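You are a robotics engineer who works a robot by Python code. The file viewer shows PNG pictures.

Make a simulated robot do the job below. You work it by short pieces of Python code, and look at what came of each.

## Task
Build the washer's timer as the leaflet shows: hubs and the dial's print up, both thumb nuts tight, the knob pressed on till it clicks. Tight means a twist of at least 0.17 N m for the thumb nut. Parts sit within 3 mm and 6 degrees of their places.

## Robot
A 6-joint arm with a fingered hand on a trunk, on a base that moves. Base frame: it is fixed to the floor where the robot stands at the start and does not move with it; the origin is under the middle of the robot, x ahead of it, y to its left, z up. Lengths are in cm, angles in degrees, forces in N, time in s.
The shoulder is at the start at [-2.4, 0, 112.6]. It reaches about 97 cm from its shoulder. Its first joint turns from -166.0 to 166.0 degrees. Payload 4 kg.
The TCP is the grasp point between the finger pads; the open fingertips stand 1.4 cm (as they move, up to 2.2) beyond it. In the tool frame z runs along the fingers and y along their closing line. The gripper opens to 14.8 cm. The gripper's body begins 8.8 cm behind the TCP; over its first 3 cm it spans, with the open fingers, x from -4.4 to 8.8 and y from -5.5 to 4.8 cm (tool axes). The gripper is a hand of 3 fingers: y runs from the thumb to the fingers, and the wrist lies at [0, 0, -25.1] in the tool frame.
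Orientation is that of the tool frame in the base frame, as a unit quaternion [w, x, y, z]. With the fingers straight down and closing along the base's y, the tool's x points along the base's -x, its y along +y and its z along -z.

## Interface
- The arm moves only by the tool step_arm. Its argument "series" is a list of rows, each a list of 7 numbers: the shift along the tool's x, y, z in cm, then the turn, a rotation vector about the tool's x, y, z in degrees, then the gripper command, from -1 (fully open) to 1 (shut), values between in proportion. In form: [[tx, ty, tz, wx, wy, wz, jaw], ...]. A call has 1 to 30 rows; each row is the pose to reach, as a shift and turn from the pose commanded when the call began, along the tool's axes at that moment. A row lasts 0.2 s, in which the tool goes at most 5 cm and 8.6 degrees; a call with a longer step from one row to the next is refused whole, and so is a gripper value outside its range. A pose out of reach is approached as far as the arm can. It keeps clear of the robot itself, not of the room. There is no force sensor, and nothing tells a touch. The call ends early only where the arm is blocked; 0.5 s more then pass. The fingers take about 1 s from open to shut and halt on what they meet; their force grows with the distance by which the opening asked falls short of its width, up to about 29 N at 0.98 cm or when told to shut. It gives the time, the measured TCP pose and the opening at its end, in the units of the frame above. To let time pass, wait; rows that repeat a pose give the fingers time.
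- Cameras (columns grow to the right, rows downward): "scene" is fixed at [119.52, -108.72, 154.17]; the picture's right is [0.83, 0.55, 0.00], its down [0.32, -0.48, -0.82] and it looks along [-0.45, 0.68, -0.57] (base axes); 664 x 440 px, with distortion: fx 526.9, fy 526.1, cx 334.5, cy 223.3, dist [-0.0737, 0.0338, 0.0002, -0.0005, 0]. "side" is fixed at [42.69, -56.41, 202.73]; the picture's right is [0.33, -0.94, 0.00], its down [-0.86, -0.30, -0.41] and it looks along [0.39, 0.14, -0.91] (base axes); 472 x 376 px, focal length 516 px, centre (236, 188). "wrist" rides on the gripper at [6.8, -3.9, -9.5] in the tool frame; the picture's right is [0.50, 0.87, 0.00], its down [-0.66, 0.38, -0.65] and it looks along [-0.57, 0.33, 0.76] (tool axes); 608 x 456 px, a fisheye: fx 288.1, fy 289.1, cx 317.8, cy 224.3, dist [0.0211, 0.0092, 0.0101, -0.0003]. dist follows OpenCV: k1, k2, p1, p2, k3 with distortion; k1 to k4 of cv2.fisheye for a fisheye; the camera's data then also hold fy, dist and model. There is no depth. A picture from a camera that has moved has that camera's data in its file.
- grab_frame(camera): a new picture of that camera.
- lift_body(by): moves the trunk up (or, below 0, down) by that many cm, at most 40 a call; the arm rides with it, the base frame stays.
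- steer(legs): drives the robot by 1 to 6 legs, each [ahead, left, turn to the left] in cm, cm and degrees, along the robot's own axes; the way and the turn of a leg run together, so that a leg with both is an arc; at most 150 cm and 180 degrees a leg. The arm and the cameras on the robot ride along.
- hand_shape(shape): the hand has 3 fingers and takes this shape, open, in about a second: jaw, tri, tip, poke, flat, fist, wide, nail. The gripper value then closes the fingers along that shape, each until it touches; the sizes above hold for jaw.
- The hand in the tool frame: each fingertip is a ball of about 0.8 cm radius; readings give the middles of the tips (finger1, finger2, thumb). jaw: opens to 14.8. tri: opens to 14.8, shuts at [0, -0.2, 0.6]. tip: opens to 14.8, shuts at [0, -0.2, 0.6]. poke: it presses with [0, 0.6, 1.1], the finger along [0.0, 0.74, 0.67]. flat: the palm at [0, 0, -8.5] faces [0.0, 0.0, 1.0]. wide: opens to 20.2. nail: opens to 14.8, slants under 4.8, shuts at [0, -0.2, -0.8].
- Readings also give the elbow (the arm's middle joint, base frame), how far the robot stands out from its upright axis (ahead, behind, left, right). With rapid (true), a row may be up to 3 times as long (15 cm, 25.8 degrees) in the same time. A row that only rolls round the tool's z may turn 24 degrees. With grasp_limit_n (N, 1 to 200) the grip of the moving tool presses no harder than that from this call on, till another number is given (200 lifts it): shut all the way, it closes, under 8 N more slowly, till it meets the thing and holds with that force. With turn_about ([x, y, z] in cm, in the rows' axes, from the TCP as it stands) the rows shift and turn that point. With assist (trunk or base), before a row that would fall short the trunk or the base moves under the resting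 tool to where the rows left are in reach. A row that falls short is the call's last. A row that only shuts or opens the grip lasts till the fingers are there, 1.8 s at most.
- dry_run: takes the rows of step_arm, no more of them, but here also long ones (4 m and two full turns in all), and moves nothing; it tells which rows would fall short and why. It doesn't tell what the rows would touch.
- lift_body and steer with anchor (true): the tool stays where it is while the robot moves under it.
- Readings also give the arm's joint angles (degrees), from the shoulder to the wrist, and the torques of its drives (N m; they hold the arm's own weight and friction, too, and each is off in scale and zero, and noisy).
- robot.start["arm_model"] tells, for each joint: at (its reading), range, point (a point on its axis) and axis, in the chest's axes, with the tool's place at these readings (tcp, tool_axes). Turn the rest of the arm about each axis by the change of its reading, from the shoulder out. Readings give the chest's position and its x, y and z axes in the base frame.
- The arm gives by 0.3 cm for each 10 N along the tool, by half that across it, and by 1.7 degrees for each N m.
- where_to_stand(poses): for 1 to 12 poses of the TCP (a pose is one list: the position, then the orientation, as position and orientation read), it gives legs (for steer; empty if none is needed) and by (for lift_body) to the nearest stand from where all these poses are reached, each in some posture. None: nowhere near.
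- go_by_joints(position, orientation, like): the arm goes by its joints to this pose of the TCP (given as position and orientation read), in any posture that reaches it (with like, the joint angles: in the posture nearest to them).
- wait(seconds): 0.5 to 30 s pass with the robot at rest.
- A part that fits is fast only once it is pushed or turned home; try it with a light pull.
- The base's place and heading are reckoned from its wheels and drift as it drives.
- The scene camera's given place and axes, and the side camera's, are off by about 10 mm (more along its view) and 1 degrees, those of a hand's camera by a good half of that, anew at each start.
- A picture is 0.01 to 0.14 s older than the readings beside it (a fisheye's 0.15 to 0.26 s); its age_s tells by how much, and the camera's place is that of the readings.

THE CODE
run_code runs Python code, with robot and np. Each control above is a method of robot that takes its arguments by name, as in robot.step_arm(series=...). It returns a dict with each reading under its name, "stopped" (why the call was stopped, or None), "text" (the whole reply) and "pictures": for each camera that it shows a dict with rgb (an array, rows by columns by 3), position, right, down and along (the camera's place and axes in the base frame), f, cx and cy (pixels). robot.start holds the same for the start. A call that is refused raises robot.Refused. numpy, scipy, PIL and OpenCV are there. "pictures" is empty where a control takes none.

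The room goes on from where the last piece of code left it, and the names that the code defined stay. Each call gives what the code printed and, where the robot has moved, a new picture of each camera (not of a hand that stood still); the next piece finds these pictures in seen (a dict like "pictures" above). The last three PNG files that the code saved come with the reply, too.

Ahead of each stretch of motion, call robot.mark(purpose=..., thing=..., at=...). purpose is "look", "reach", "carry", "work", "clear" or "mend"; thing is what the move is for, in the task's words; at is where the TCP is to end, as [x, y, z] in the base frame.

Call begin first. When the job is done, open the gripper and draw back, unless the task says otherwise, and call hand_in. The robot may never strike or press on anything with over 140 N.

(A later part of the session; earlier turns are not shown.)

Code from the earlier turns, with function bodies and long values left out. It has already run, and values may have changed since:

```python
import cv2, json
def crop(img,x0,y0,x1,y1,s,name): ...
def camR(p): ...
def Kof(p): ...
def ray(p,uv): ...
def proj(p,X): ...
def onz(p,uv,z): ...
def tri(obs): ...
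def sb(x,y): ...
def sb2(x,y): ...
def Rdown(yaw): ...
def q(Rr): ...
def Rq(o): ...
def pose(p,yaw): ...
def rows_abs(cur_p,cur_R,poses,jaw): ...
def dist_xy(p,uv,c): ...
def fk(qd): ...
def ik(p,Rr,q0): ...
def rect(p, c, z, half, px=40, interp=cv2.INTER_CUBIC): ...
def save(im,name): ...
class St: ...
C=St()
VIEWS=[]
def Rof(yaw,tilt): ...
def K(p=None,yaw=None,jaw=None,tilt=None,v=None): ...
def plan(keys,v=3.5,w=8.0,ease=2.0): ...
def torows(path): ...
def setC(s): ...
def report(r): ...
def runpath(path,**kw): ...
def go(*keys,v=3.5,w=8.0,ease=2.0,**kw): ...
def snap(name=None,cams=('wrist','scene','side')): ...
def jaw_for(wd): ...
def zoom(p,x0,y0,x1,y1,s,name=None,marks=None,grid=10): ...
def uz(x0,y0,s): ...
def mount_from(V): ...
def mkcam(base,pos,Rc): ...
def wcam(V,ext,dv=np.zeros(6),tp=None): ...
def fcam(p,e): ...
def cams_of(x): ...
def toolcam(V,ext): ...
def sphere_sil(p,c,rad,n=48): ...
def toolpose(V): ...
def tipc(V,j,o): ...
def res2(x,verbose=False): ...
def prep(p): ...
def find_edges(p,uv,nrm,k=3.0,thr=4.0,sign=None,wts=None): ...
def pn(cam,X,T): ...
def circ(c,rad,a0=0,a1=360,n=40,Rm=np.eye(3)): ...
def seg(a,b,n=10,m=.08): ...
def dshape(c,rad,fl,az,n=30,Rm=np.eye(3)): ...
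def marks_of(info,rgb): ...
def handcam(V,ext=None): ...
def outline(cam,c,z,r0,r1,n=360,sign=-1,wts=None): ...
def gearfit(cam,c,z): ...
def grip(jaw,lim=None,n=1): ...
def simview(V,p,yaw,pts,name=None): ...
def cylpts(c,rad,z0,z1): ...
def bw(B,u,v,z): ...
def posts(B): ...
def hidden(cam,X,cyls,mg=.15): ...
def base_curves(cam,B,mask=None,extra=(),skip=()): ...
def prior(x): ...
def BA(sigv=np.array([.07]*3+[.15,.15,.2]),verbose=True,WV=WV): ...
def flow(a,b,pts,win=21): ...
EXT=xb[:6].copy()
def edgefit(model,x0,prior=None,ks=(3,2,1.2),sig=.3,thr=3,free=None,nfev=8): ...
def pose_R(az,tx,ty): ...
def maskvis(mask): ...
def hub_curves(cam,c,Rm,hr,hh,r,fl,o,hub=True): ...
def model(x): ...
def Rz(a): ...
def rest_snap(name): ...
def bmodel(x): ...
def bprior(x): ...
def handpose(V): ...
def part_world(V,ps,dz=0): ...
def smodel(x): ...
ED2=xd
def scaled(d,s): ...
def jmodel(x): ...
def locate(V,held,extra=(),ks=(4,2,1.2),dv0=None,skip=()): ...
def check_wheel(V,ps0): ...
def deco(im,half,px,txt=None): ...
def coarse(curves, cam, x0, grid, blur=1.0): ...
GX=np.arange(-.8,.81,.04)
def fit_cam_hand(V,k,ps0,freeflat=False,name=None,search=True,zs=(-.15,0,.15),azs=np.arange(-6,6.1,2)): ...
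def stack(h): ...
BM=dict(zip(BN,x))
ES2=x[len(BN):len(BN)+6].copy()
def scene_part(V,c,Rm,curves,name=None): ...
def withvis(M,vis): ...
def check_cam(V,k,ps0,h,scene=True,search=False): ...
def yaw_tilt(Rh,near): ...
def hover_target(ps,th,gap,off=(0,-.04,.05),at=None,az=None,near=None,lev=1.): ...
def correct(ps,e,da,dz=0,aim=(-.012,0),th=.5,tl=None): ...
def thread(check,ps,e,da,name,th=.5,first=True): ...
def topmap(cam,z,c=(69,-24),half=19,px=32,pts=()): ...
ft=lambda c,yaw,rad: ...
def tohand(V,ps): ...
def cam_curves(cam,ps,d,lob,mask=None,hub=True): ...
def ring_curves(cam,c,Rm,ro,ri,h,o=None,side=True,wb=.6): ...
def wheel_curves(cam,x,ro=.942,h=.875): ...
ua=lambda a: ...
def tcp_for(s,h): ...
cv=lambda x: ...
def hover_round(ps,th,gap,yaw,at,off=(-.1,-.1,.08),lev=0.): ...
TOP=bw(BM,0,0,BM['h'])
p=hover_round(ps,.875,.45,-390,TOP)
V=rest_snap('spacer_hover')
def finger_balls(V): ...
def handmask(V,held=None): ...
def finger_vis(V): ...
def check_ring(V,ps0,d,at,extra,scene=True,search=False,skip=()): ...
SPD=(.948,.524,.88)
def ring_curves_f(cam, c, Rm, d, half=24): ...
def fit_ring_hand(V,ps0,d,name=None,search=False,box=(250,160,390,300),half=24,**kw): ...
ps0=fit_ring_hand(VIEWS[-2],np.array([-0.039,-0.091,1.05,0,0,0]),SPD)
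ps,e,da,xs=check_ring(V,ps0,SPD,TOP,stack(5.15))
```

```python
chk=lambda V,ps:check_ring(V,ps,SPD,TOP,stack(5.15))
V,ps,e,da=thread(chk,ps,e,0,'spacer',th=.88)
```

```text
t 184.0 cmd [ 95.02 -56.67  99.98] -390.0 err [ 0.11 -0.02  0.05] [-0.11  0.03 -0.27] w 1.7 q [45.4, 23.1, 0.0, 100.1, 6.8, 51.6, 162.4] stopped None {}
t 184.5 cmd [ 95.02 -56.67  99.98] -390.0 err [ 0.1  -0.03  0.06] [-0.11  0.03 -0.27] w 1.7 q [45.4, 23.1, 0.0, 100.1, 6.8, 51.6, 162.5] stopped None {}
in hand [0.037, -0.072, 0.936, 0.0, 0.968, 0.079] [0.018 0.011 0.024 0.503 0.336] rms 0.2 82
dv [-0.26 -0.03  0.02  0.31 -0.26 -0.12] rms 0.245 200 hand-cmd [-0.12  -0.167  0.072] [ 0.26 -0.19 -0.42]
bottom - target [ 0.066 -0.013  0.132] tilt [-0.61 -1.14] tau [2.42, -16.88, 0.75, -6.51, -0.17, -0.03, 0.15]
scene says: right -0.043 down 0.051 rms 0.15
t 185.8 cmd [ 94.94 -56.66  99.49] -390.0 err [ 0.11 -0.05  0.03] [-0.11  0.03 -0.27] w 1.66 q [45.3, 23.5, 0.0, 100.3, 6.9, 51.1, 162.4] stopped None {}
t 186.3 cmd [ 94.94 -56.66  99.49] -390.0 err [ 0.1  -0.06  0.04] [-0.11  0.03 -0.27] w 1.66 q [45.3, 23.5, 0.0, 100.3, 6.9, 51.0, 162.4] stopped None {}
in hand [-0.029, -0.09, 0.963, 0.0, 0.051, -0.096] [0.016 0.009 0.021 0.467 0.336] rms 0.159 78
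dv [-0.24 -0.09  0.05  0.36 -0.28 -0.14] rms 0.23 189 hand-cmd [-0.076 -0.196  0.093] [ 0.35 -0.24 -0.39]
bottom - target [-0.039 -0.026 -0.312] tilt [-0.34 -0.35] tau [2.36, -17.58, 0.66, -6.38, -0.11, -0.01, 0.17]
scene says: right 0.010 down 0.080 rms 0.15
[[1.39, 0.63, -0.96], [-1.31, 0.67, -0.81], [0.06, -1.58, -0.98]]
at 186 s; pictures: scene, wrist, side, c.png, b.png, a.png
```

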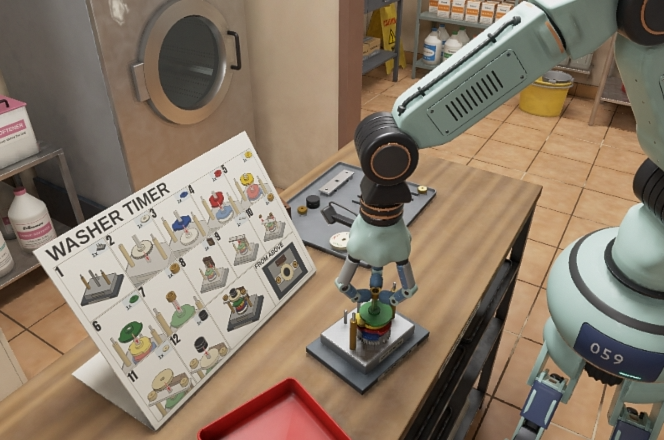

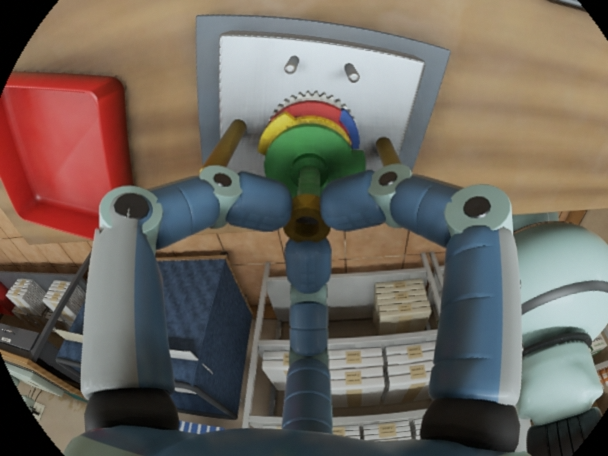

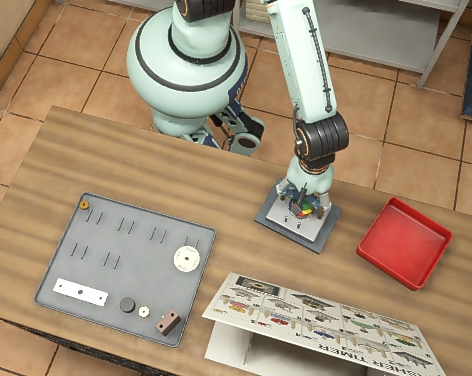

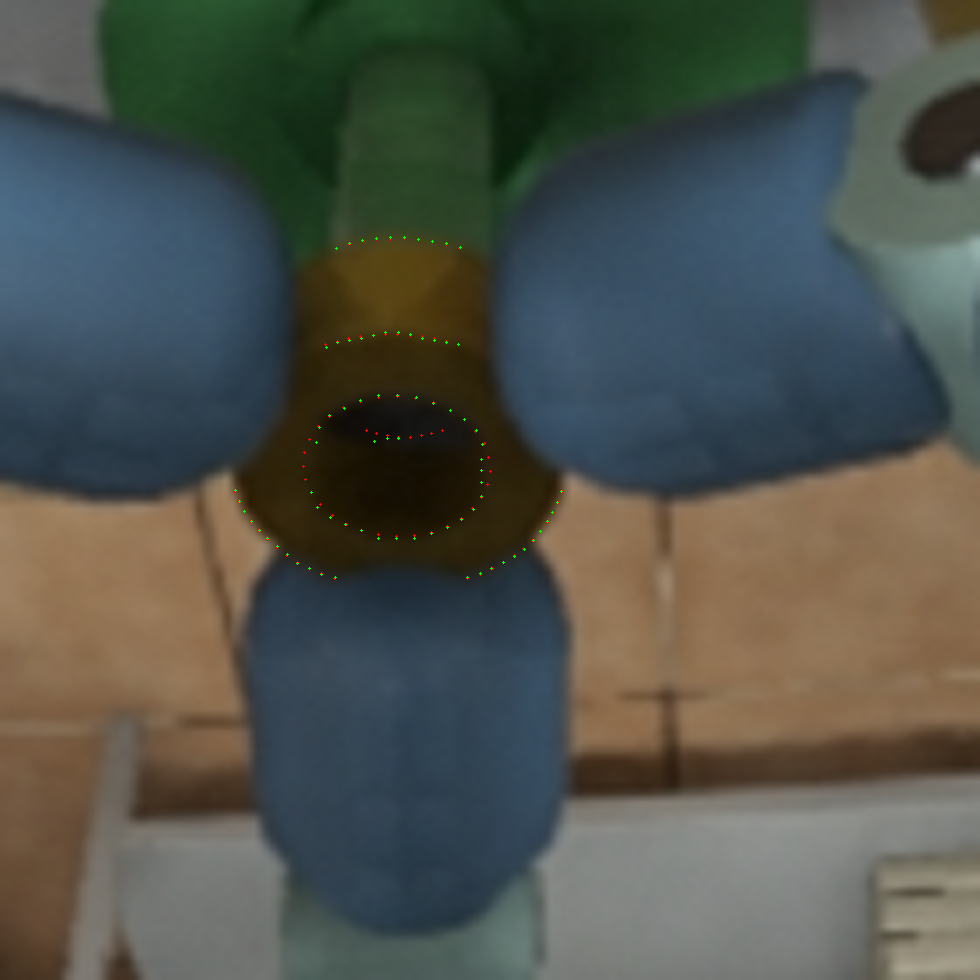

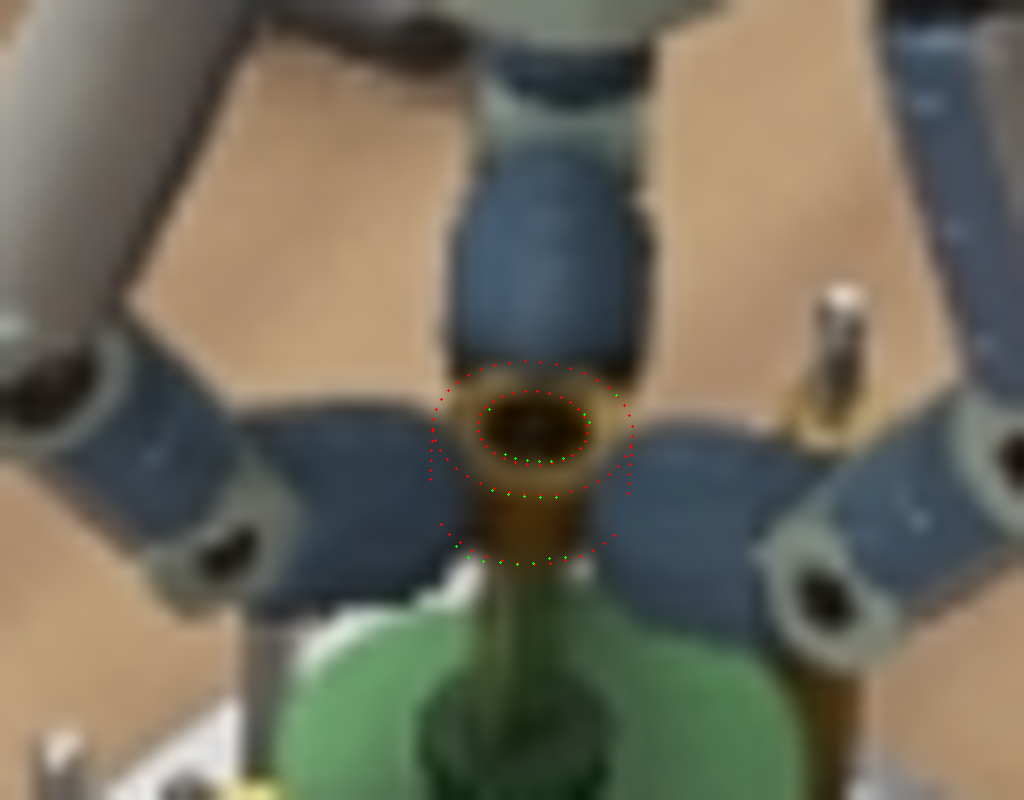

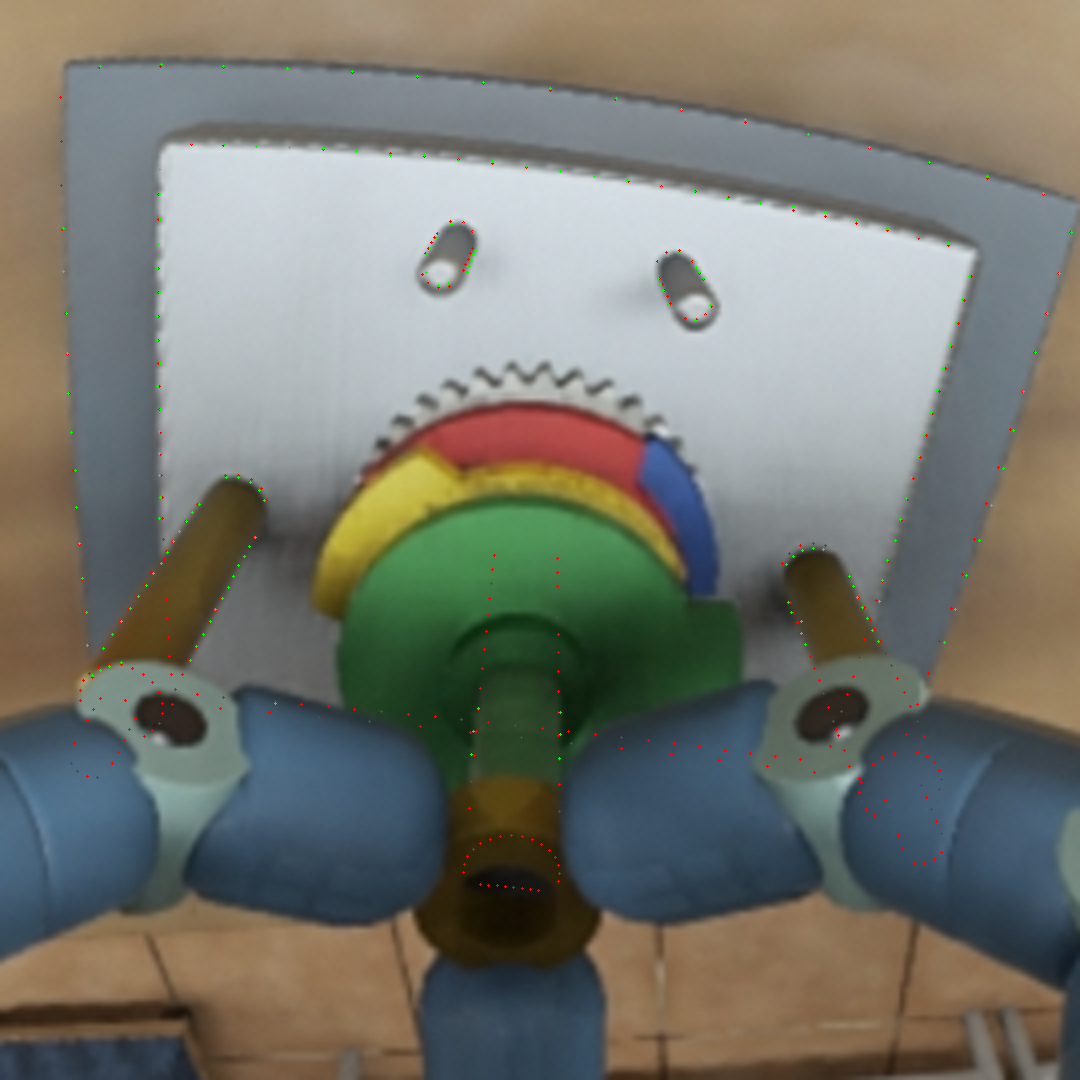

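```python
go(K([C.p[0],C.p[1],96.33],v=.9),ease=2)
V=rest_snap('spacer_down2');print(V['r']['joint torques'],V['r']['fingertips'])
ps,e,da,xs=chk(V,ps)
```

```text
t 188.0 cmd [ 94.94 -56.66  96.33] -390.0 err [0.1  0.07 0.16] [-0.08  0.14 -0.27] w 1.64 q [45.1, 26.1, 0.0, 101.8, 7.3, 46.9, 162.0] stopped None {}
t 188.5 cmd [ 94.94 -56.66  96.33] -390.0 err [0.1  0.08 0.17] [-0.08  0.14 -0.27] w 1.64 q [45.1, 26.1, 0.0, 101.8, 7.3, 46.9, 162.0] stopped None {}
[2.54, -16.45, 0.68, -5.6, -0.25, 0.08, 0.18] [[1.25, 0.71, -0.9], [-1.31, 0.67, -0.81], [0.06, -1.58, -0.98]]
in hand [-0.098, -0.175, 1.15, 0.0, 1.226, 2.437] [0.018 0.01  0.023 0.446 0.368] rms 0.276 76
dv [-0.2  -0.1   0.05  0.08 -0.09 -0.08] rms 0.285 154 hand-cmd [-0.081 -0.081  0.141] [ 0.07  0.03 -0.36]
bottom - target [-0.171  0.086 -3.238] tilt [ 1.51 -2.36] tau [2.54, -16.45, 0.68, -5.6, -0.25, 0.08, 0.18]
scene says: right 0.077 down 0.143 rms 0.11
at 188 s; pictures: scene, wrist, side, c.png, b.png, a.png
```

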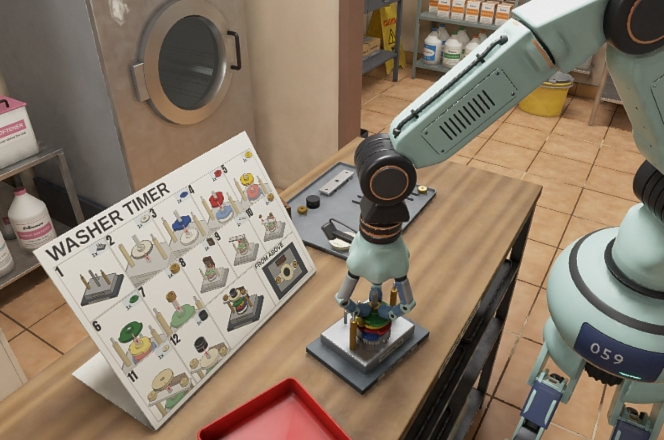

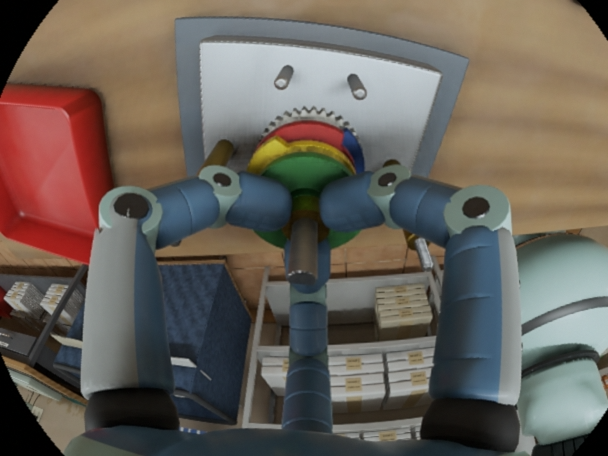

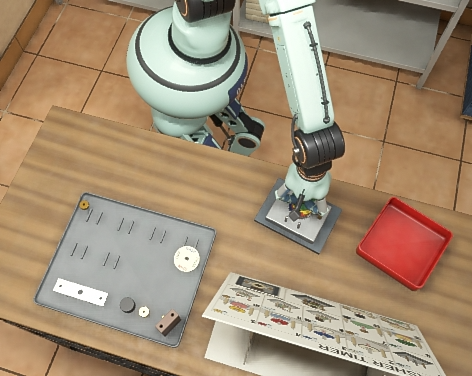

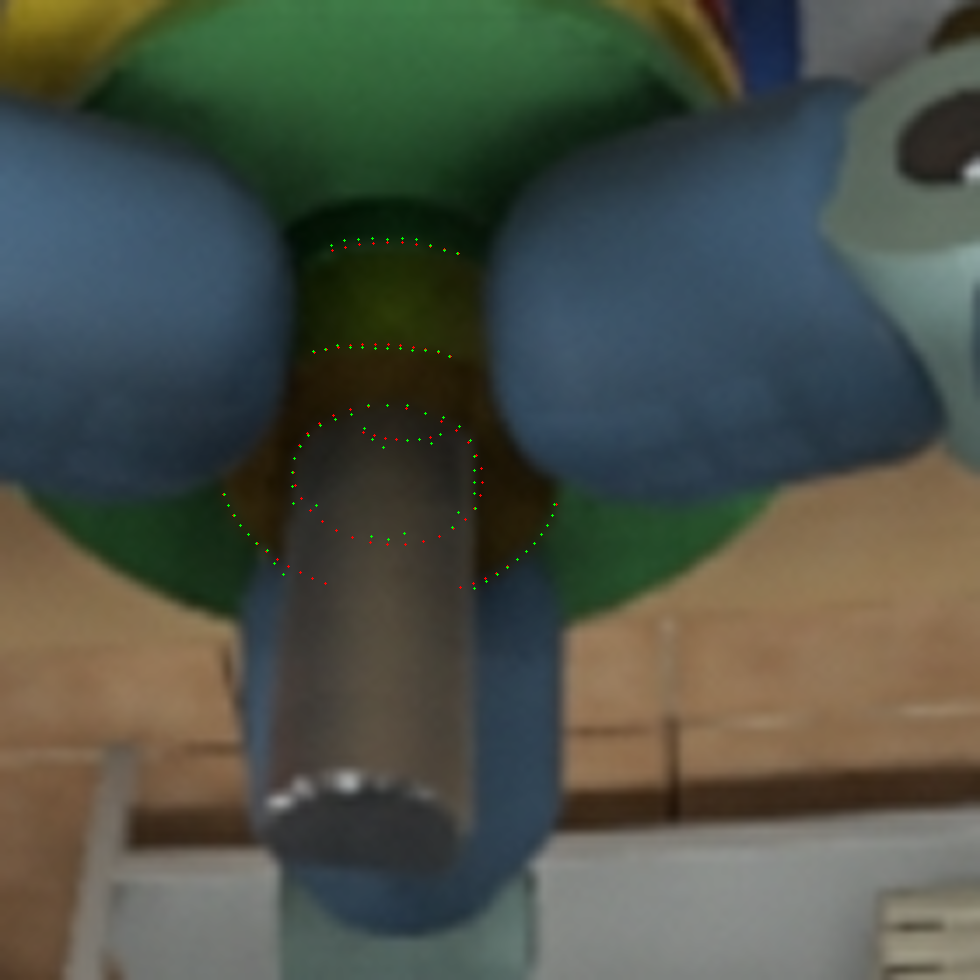

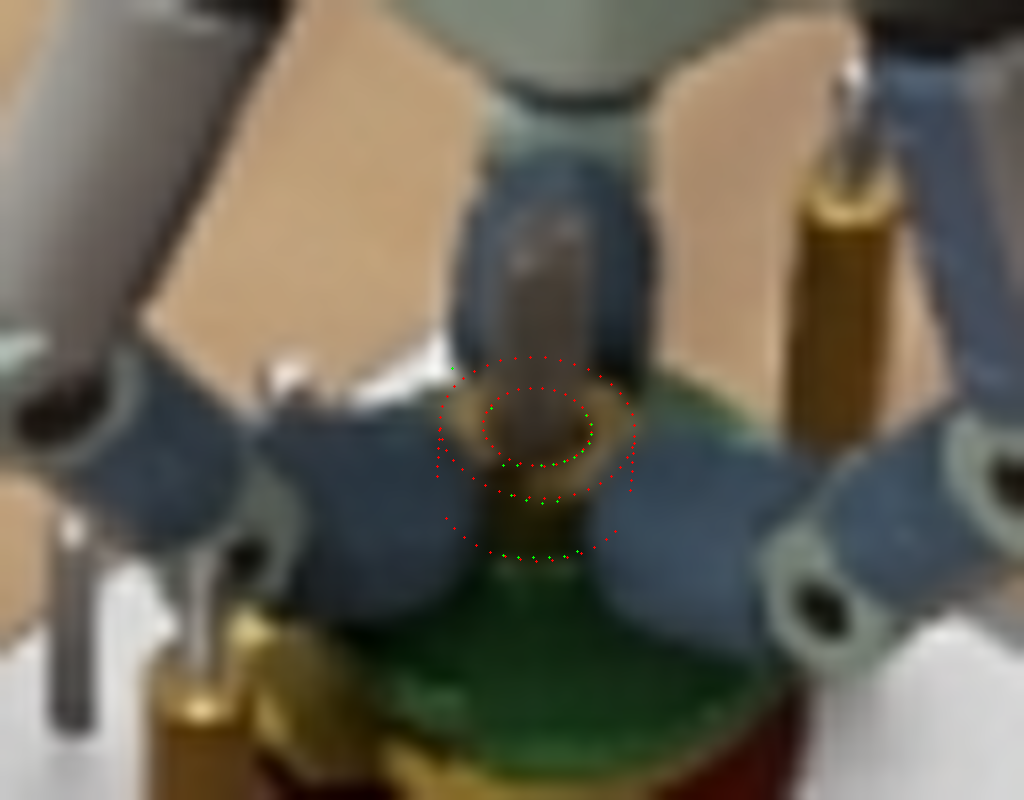

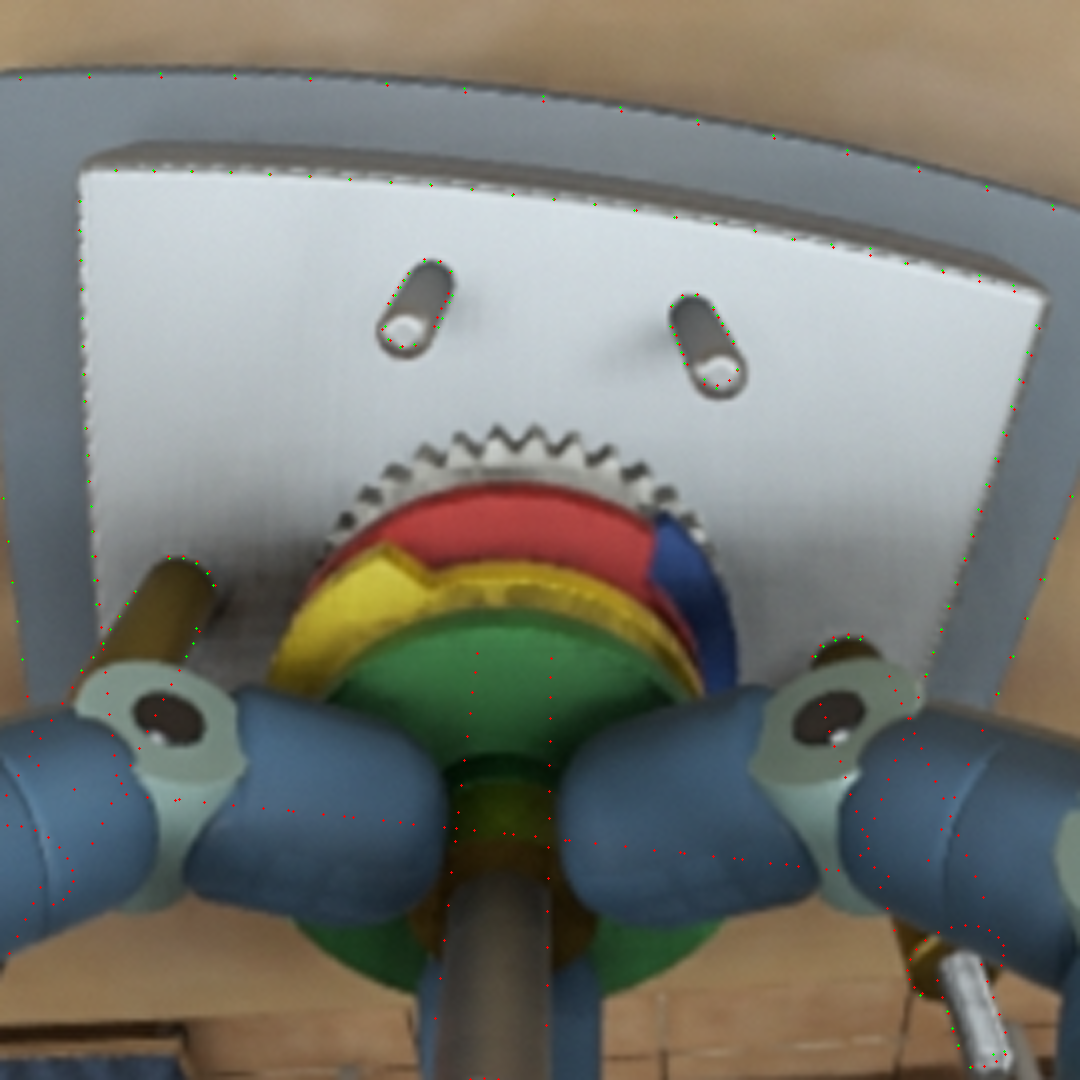

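```python
V22=VIEWS[22];c22=wcam(V22,EXT,tp=V22['tp'])
zoom(V22['wrist'],340,170,480,380,5,'a.png')
V4=VIEWS[4];zoom(V4['wrist'],520,200,608,370,6,'b.png')
u,v=proj(fcam(V['side'],ED2),np.array([60,-39,92.])).astype(int);zoom(V['side'],u-25,v-25,u+25,v+25,16,'c.png');print(u,v)
```

```text
167 321
at 188 s; pictures: a.png, b.png, c.png
```

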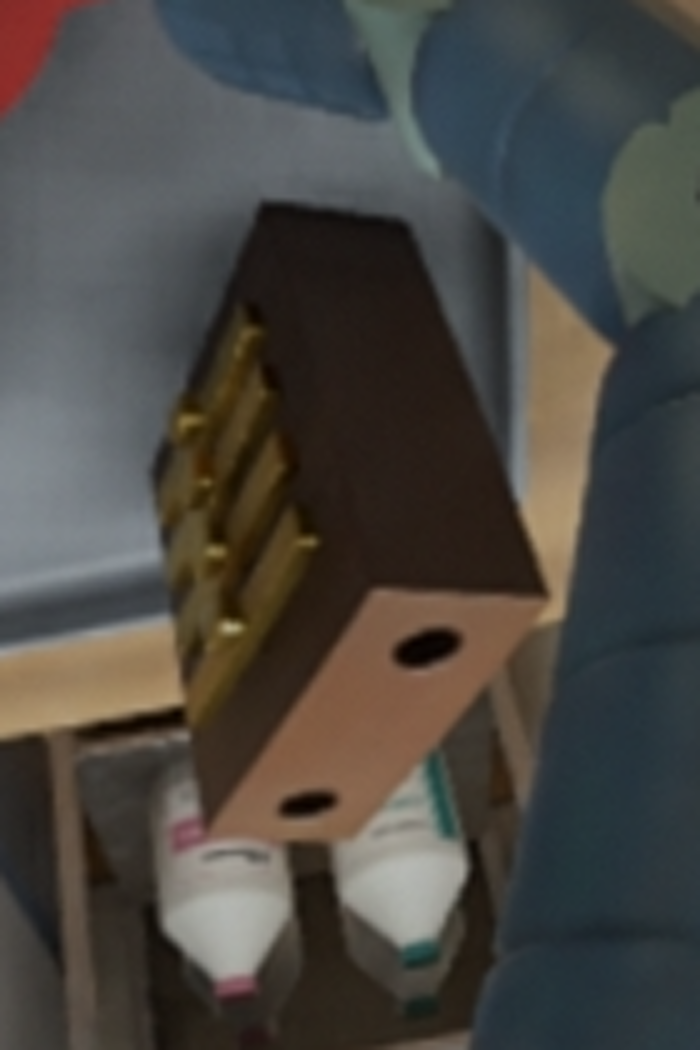

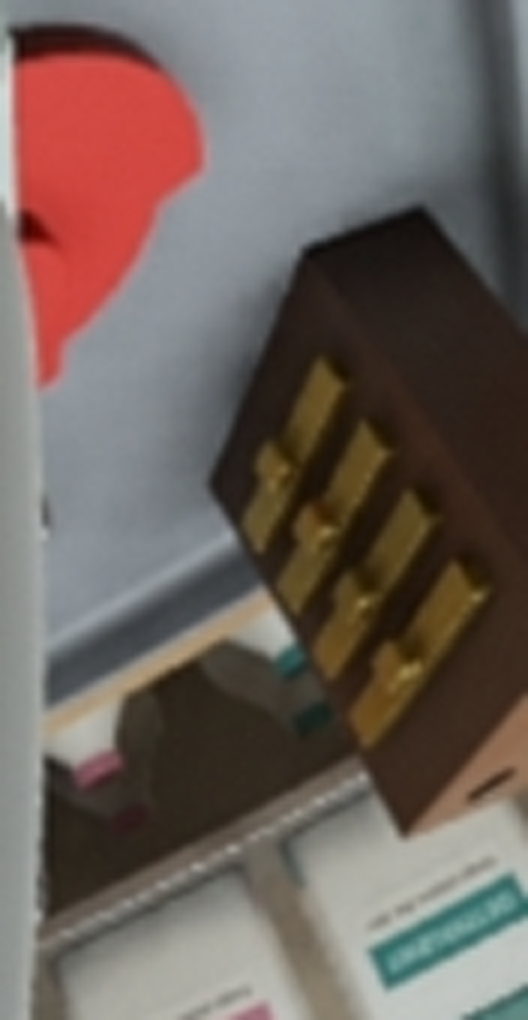

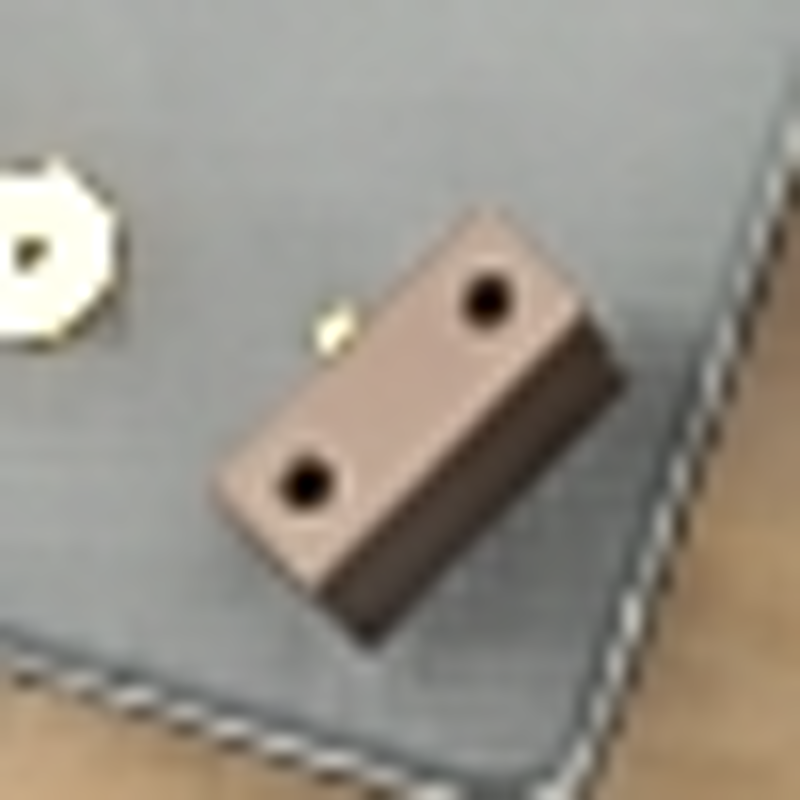

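```python
def box_curves(cam,ps,d,o=None,holes=True,n=12):
    xf,xb,hl,H,hs,hr=d[:6];o=o or {};c=np.array(ps[:3]);Rm=pose_R(*ps[3:6]);P=lambda x,y,z:c+Rm@[x,y,z]
    q=Rm.T@(cam['position']-c);cs=[(xf,hl),(xf,-hl),(-xb,-hl),(-xb,hl)];out=[]
    fv=[q[0]>xf+.3,q[1]<-hl-.3,q[0]<-xb-.3,q[1]>hl+.3] # faces between corner i and i+1
    for i in range(4):
        a,b=cs[i],cs[(i+1)%4];nn=n+4 if i%2==0 else n-2
        out.append((cam,*seg(P(*a,0),P(*b,0),nn,.1),dict(o)))
        out.append((cam,*seg(P(*a,-H),P(*b,-H),nn,.1),dict(o,w=.8) if (fv[i] and i!=0) else dict(vis=lambda c_,X,uv:np.zeros(len(X),bool))))
        sil=fv[i]!=fv[i-1]
        out.append((cam,*seg(P(*a,0),P(*a,-H),n+4,.07),dict(o) if sil else dict(vis=lambda c_,X,uv:np.zeros(len(X),bool))))
    if holes:
        for s in (1,-1): out.append((cam,*circ(P(0,s*hs,0),hr,0,360,20,Rm),dict(o)))
    return out
U=uz(340,170,5)
for nm,px,z in [('top front near',(372,588),94.1),('top back near',(549,597),94.1),('top front far',(205,838),94.1),('bot front near',(262,203),88.37),('bot back near',(408,222),88.37),('bot front far',(150,480),88.37),('hB',(426,648),94.1),('hA',(307,803),94.1)]:
    print(nm,onz(c22,U(*px),z).round(2))
SW0=np.array([60.04,-39.0,94.1,68.4,0,0]);SD=np.array([.95,.95,2.4,5.7,1.62,.3])
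res={}
for i in [22,23,25,26]:
    Vv=VIEWS[i];cam=wcam(Vv,EXT,tp=Vv['tp'] if 'tp' in Vv else toolpose(Vv));m=handmask(Vv);o=dict(vis=maskvis(m))
    cv=lambda x:box_curves(cam,[x[0],x[1],88.37+x[2],x[3],0,0],[x[4],x[5],x[6],x[2],x[7],x[8]],o)
    x0=coarse(cv,cam,[60.04,-39,5.7,68.4,.95,.95,2.4,1.62,.3],{0:GX,1:GX,3:(-3,0,3)})
    x,inf=edgefit(cv,x0,None,ks=(3,2,1.2),thr=2);print(i,x.round(3),inf['sd'].round(3),round(inf['rms'],2));res[i]=x
    if i==22: zoom(Vv['wrist'],340,170,480,380,5,'a.png',marks_of(inf,Vv['wrist']['rgb']))
```

```text
top front near [ 62.63 -39.12  94.1 ]
top back near [ 61.89 -40.92  94.1 ]
top front far [ 57.98 -37.27  94.1 ]
bot front near [ 62.53 -39.12  88.37]
bot back near [ 61.82 -40.94  88.37]
bot front far [ 57.8  -37.23  88.37]
hB [ 61.41 -39.7   94.1 ]
hA [ 58.47 -38.48  94.1 ]
22 [ 59.906 -39.097   5.719  67.869   0.994   0.962   2.504   1.61    0.33 ] [0.018 0.006 0.01  0.124 0.007 0.009 0.011 0.007 0.004] 0.11
23 [ 1.13389054e+05  7.21357700e+04 -3.83396460e+04  6.93230000e+01
 -4.71105660e+04  1.09788191e+05 -7.97806530e+04 -6.27488530e+04
 -5.78815100e+03] [3.1622772e+04 3.1622776e+04 3.1622777e+04 2.4754000e+01 3.1622777e+04
 3.1622777e+04 3.1622772e+04 3.1622777e+04 3.1622777e+04] 0.0
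25 [ 60.009 -39.052   5.706  68.098   0.991   0.958   2.512   1.637   0.33 ] [0.027 0.013 0.016 0.181 0.011 0.021 0.02  0.02  0.007] 0.13
26 [ 60.008 -39.041   5.708  68.146   0.988   0.968   2.513   1.637   0.331] [0.027 0.013 0.015 0.182 0.011 0.021 0.02  0.02  0.007] 0.14
at 188 s; pictures: a.png
```

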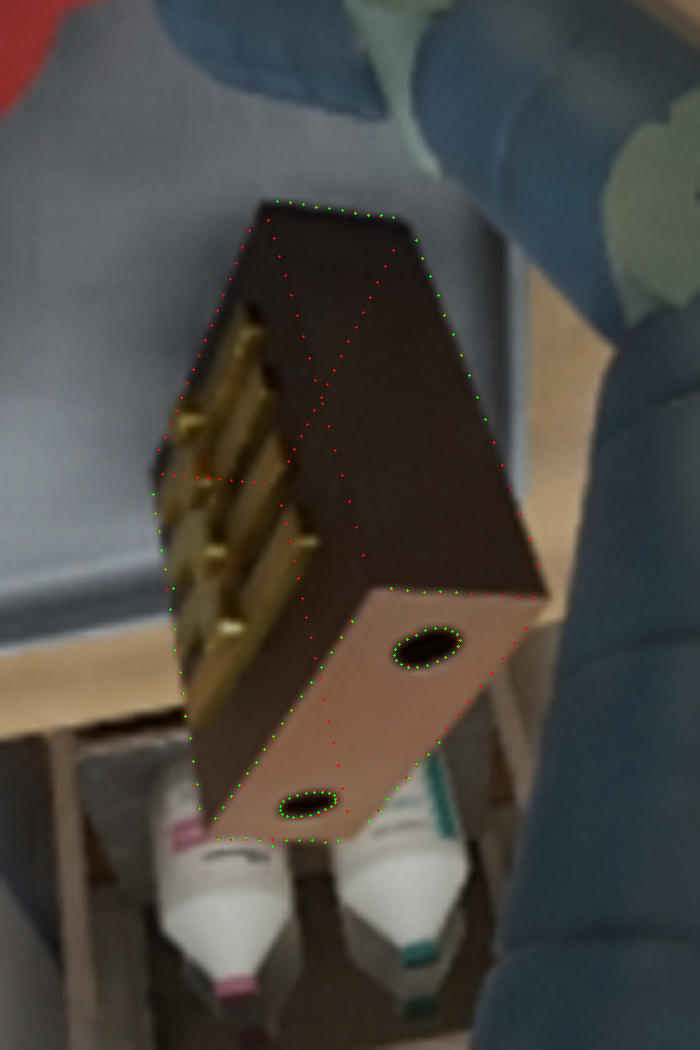

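```python
SD=np.array([.985,.965,2.505,5.71,1.62,.33]);SW0=np.array([59.96,-39.07,94.08,68.0,0,0])
sc=fcam(V['scene'],ES2);sd=fcam(V['side'],ED2)
print(tri([(sc,(245.5,132)),(sd,(205,358))]),tri([(sc,(316,270)),(sd,(231,272))]))
for p_,y_ in [([60.18,-38.54,94.18],-382),([60.18,-38.54,97],-382),([60.18,-38.54,99],-382),([62,-36.5,100],-382),([90.8,-56.3,100.5],-98),([90.8,-56.3,97],-98),([60,-17.7,90],-265),([60.4,-32.7,90],-300),([60.4,-28.8,90.3],-300)]:
    q,err=ik(np.array(p_),Rdown(y_),[80,55,0,65,8,60,-(y_+275)]);print(p_,y_,q.round(1),round(err,3))
```

```text
(array([ 56.65184725, -48.59374244, 112.48595704]), [[-17.1, 3.5], [-8.7, -17.6]]) (array([ 75.53283229, -47.12293995,  88.46085539]), [[-0.2, 0.1], [-0.1, -0.2]])
[60.18, -38.54, 94.18] -382 [ 76.7  70.6   0.   25.6   7.4  82.1 125.9] 0.0
[60.18, -38.54, 97] -382 [ 77.   70.9   0.   20.3   7.4  87.1 126.2] 0.0
[60.18, -38.54, 99] -382 [ 77.2  73.3   0.   12.1   7.4  92.8 126.8] 0.08
[62, -36.5, 100] -382 [ 78.6  59.5   0.   39.    7.5  80.1 123.7] 0.0
[90.8, -56.3, 100.5] -98 [  49.2   26.6    0.    93.7    7.    54.9 -133.4] 0.0
[90.8, -56.3, 97] -98 [  48.8   29.4    0.    95.4    7.4   50.4 -133.8] 0.0
[60, -17.7, 90] -265 [93.1 66.1  0.  46.3  8.2 68.2 -9.6] 0.0
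[60.4, -32.7, 90] -300 [80.8 66.9  0.  41.3  7.9 70.8 38.1] 0.0
[60.4, -28.8, 90.3] -300 [84.  65.3  0.  45.   8.1 69.1 34.7] 0.0
at 188 s; pictures: none, as the robot has not moved
```

```python
robot.mark(purpose='clear',thing='spacer',at=[94.94,-56.66,102.0])
grip(jaw_for(2.9),lim=12)
go(K([C.p[0],C.p[1],102.0],v=2.5),ease=1)
r=robot.hand_shape(shape='jaw');C.jaw=-1.;C.last=r;report(r)
Vs=snap('spacer_seated');Vs['tp']=toolpose(Vs);save(Vs['wrist']['rgb'],'b.png')
pg=SW0[:3]+.575*ua(68)+[0,0,.1]
keys=[K([85,-44,102.5],-387,jaw=jaw_for(10)),K([70,-36.5,99],-383,jaw=jaw_for(5.2)),K([pg[0],pg[1],96.5],-382,v=2.5)]
path=plan(keys);print(len(path))
d=robot.dry_run(series=torows(path));print(d['text'][:600])
```

```text
t 189.6 cmd [ 94.94 -56.66  96.33] -390.0 err [0.01 0.   0.07] [-0.11  0.03 -0.27] w 2.91 q [45.1, 26.2, 0.0, 101.8, 7.3, 46.9, 162.0] stopped None {}
[[1.93, 1.1, -0.77], [-2.02, 1.15, -0.85], [-0.01, -2.26, -0.92]]
t 190.8 cmd [ 94.94 -56.66 102.  ] -390.0 err [ 0.21 -0.1   0.18] [-0.08  0.14 -0.27] w 2.83 q [45.5, 21.5, 0.0, 98.7, 6.6, 54.6, 162.8] stopped None {}
t 191.7 cmd [ 94.94 -56.66 102.  ] -390.0 err [ 0.2  -0.12  0.15] [-0.11  0.03 -0.27] w 14.32 q [45.5, 21.5, 0.0, 98.6, 6.6, 54.6, 162.8] stopped None {}
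16
every row is in reach
fingertips at the last pose, as now bent (base frame): [[55.3, -32.1, 95.9], [68.2, -37.4, 96.0], [57.2, -46.0, 96.0]]
at 192 s; pictures: scene, wrist, side, b.png
```

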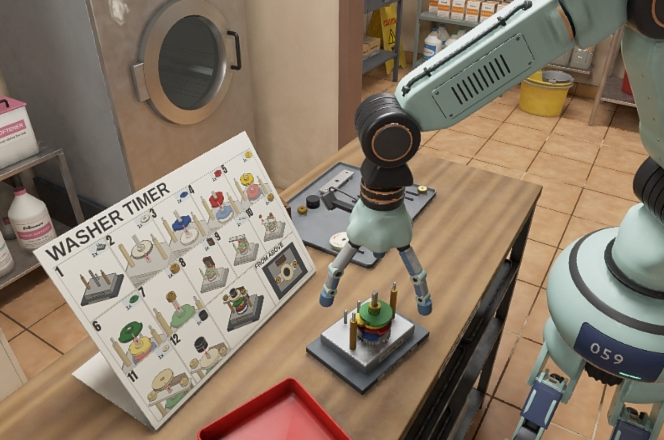

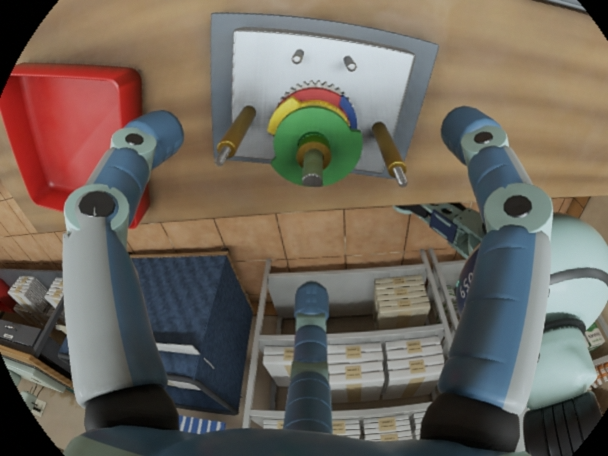

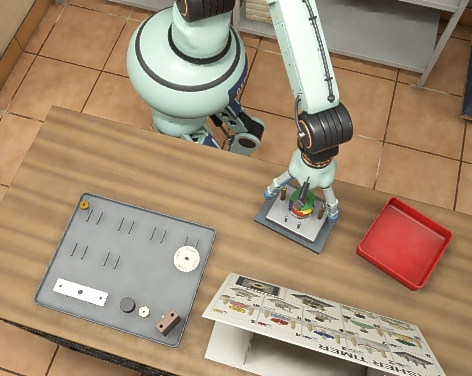

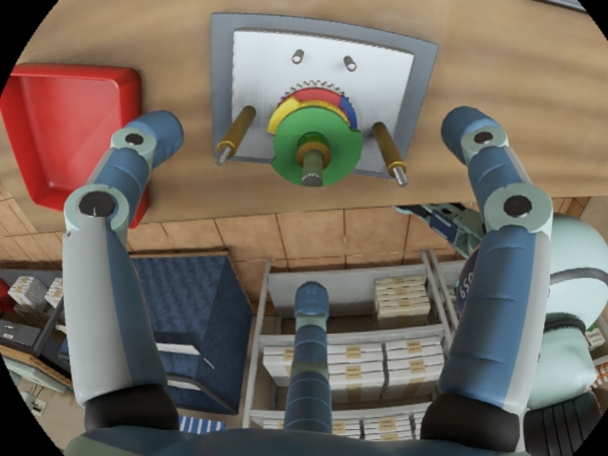

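```python
robot.mark(purpose='reach',thing='switch block',at=pg.round(2).tolist())
runpath(path)
V=rest_snap('switch_pre');print(V['r']['joint torques'],V['r']['fingertips'],V['r']['chest position'])
def fit_box_hand(V,ps0,name=None,search=True,level=False,box=(220,90,420,290)):
    h=handcam(V);m=handmask(V);o=dict(vis=maskvis(m))
    def cv(x):
        M=box_curves(h,x,SD,o);return M[:-2]+[(c_,X,T,{}) for c_,X,T,_ in M[-2:]]
    x0=coarse(cv,h,ps0,{0:GX,1:GX,2:(-.2,0,.2),3:(-3,0,3)}) if search else ps0
    ps,inf=edgefit(cv,x0,lambda x:np.r_[(x[4:6]-ps0[4:6])/(.3 if level else 3),(x[2]-ps0[2])/.3],ks=(3,2,1.5,1.2),thr=2)
    print('switch in hand',ps.round(3).tolist(),inf['sd'].round(3),'rms',round(inf['rms'],3),inf['n'])
    if name: zoom(V['wrist'],*box,5,name,marks_of(inf,V['wrist']['rgb']))
    return ps
ps=tohand(V,SW0);print(ps);ps=fit_box_hand(V,ps,'a.png',box=(220,70,420,270))
```

```text
t 195.3 cmd [ 60.18 -38.54  96.5 ] -382.0 err [0.17 0.11 0.22] [ 0.11 -0.02 -0.26] w 4.99 q [77.0, 69.3, 0.0, 24.2, 7.3, 84.9, 126.2] stopped None {}
t 195.8 cmd [ 60.18 -38.54  96.5 ] -382.0 err [0.17 0.13 0.21] [-0.   -0.   -0.26] w 4.99 q [77.0, 69.2, 0.0, 24.5, 7.4, 84.7, 126.1] stopped None {}
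[4.37, -26.51, 0.9, -7.04, -0.13, -0.05, 0.16] [[2.95, 1.73, 0.74], [-2.89, 1.62, 0.6], [0.03, -3.32, 0.68]] [129.02, -16.3, 112.99]
[-6.92262016e-15 -5.75000000e-01 -2.42000000e+00  9.00000000e+01
  0.00000000e+00  0.00000000e+00]
switch in hand [-0.126, -0.63, -2.636, 90.006, -0.632, 0.506] [0.007 0.005 0.014 0.095 0.067 0.1  ] rms 0.191 143
at 196 s; pictures: scene, wrist, side, a.png
```

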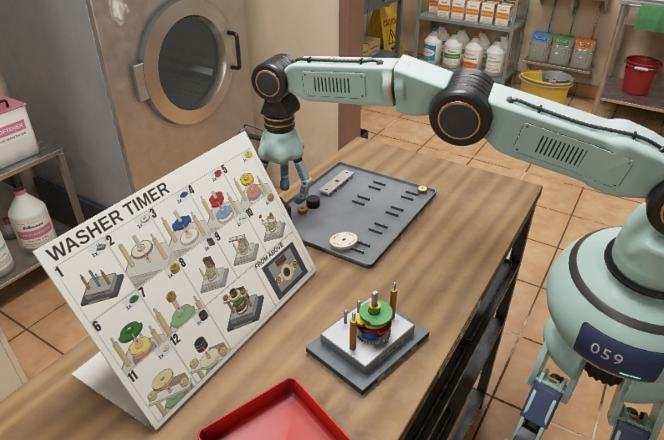

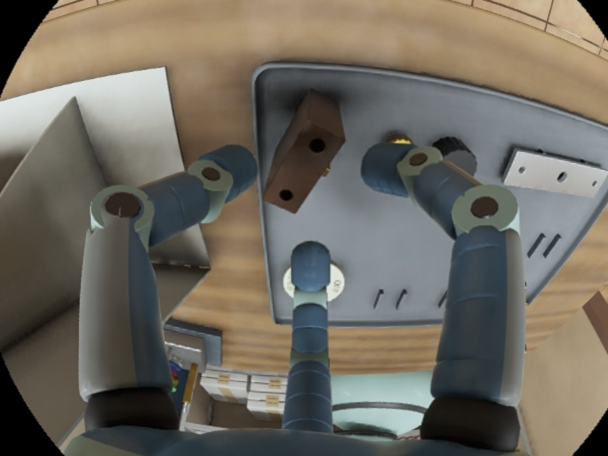

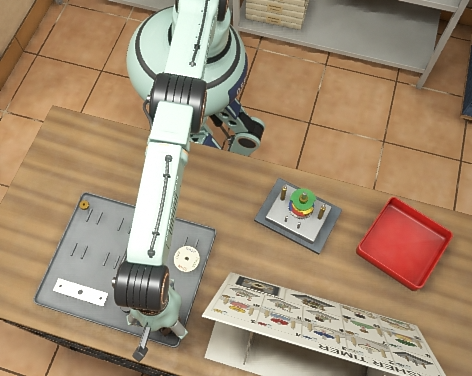

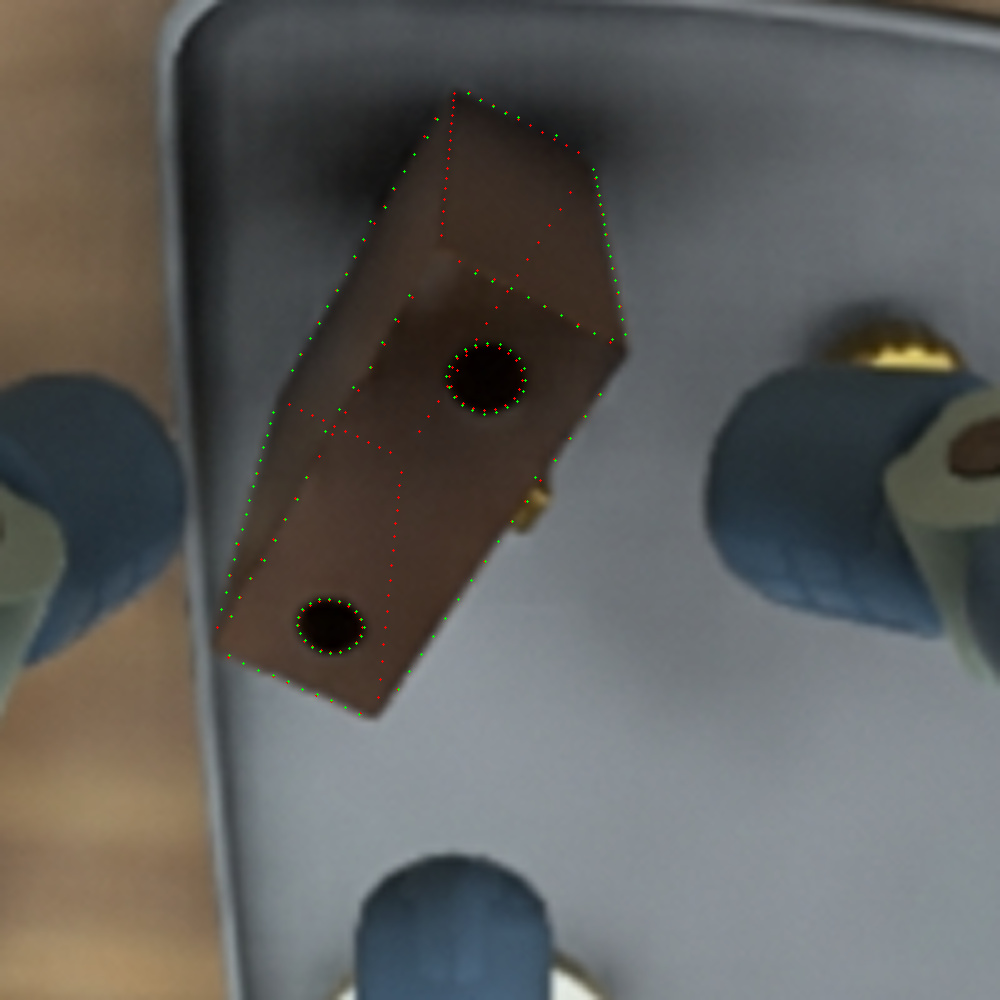

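```python
go(K([C.p[0]-.07,C.p[1]+.03,94.08],v=.9),ease=1)
print(C.last['joint torques'])
grip(1,lim=14)
V=rest_snap('switch_closed');print(V['r']['joint torques'],V['r']['fingertips'])
ps=fit_box_hand(V,np.array([0,-.5,-.1,90,0,0]),'a.png',box=(220,70,420,290))
```

```text
t 196.8 cmd [ 60.11 -38.51  94.08] -382.0 err [ 0.04 -0.09  0.04] [-0.   -0.   -0.26] w 4.99 q [76.8, 71.0, 0.0, 24.9, 7.4, 82.4, 126.1] stopped None {}
[4.06, -27.01, 0.53, -7.1, -0.17, -0.08, 0.16]
t 198.1 cmd [ 60.11 -38.51  94.08] -382.0 err [0.09 0.05 0.02] [-0.   -0.   -0.26] w 2.71 q [76.8, 71.0, 0.0, 24.9, 7.4, 82.5, 126.1] stopped None {}
[[1.67, 1.1, 0.41], [-1.82, 1.14, 0.49], [-0.04, -1.95, 0.58]]
t 198.6 cmd [ 60.11 -38.51  94.08] -382.0 err [0.09 0.04 0.01] [ 0.11 -0.02 -0.26] w 2.71 q [76.8, 71.0, 0.0, 24.9, 7.4, 82.5, 126.1] stopped None {}
[4.27, -25.83, 0.8, -7.14, -0.06, -0.08, 0.14] [[1.67, 1.1, 0.41], [-1.82, 1.16, 0.53], [0.0, -1.9, 0.49]]
switch in hand [0.099, -0.341, -0.035, 90.287, -6.285, 0.372] [0.008 0.005 0.011 0.129 0.08  0.087] rms 0.224 99
at 199 s; pictures: scene, wrist, side, a.png
```

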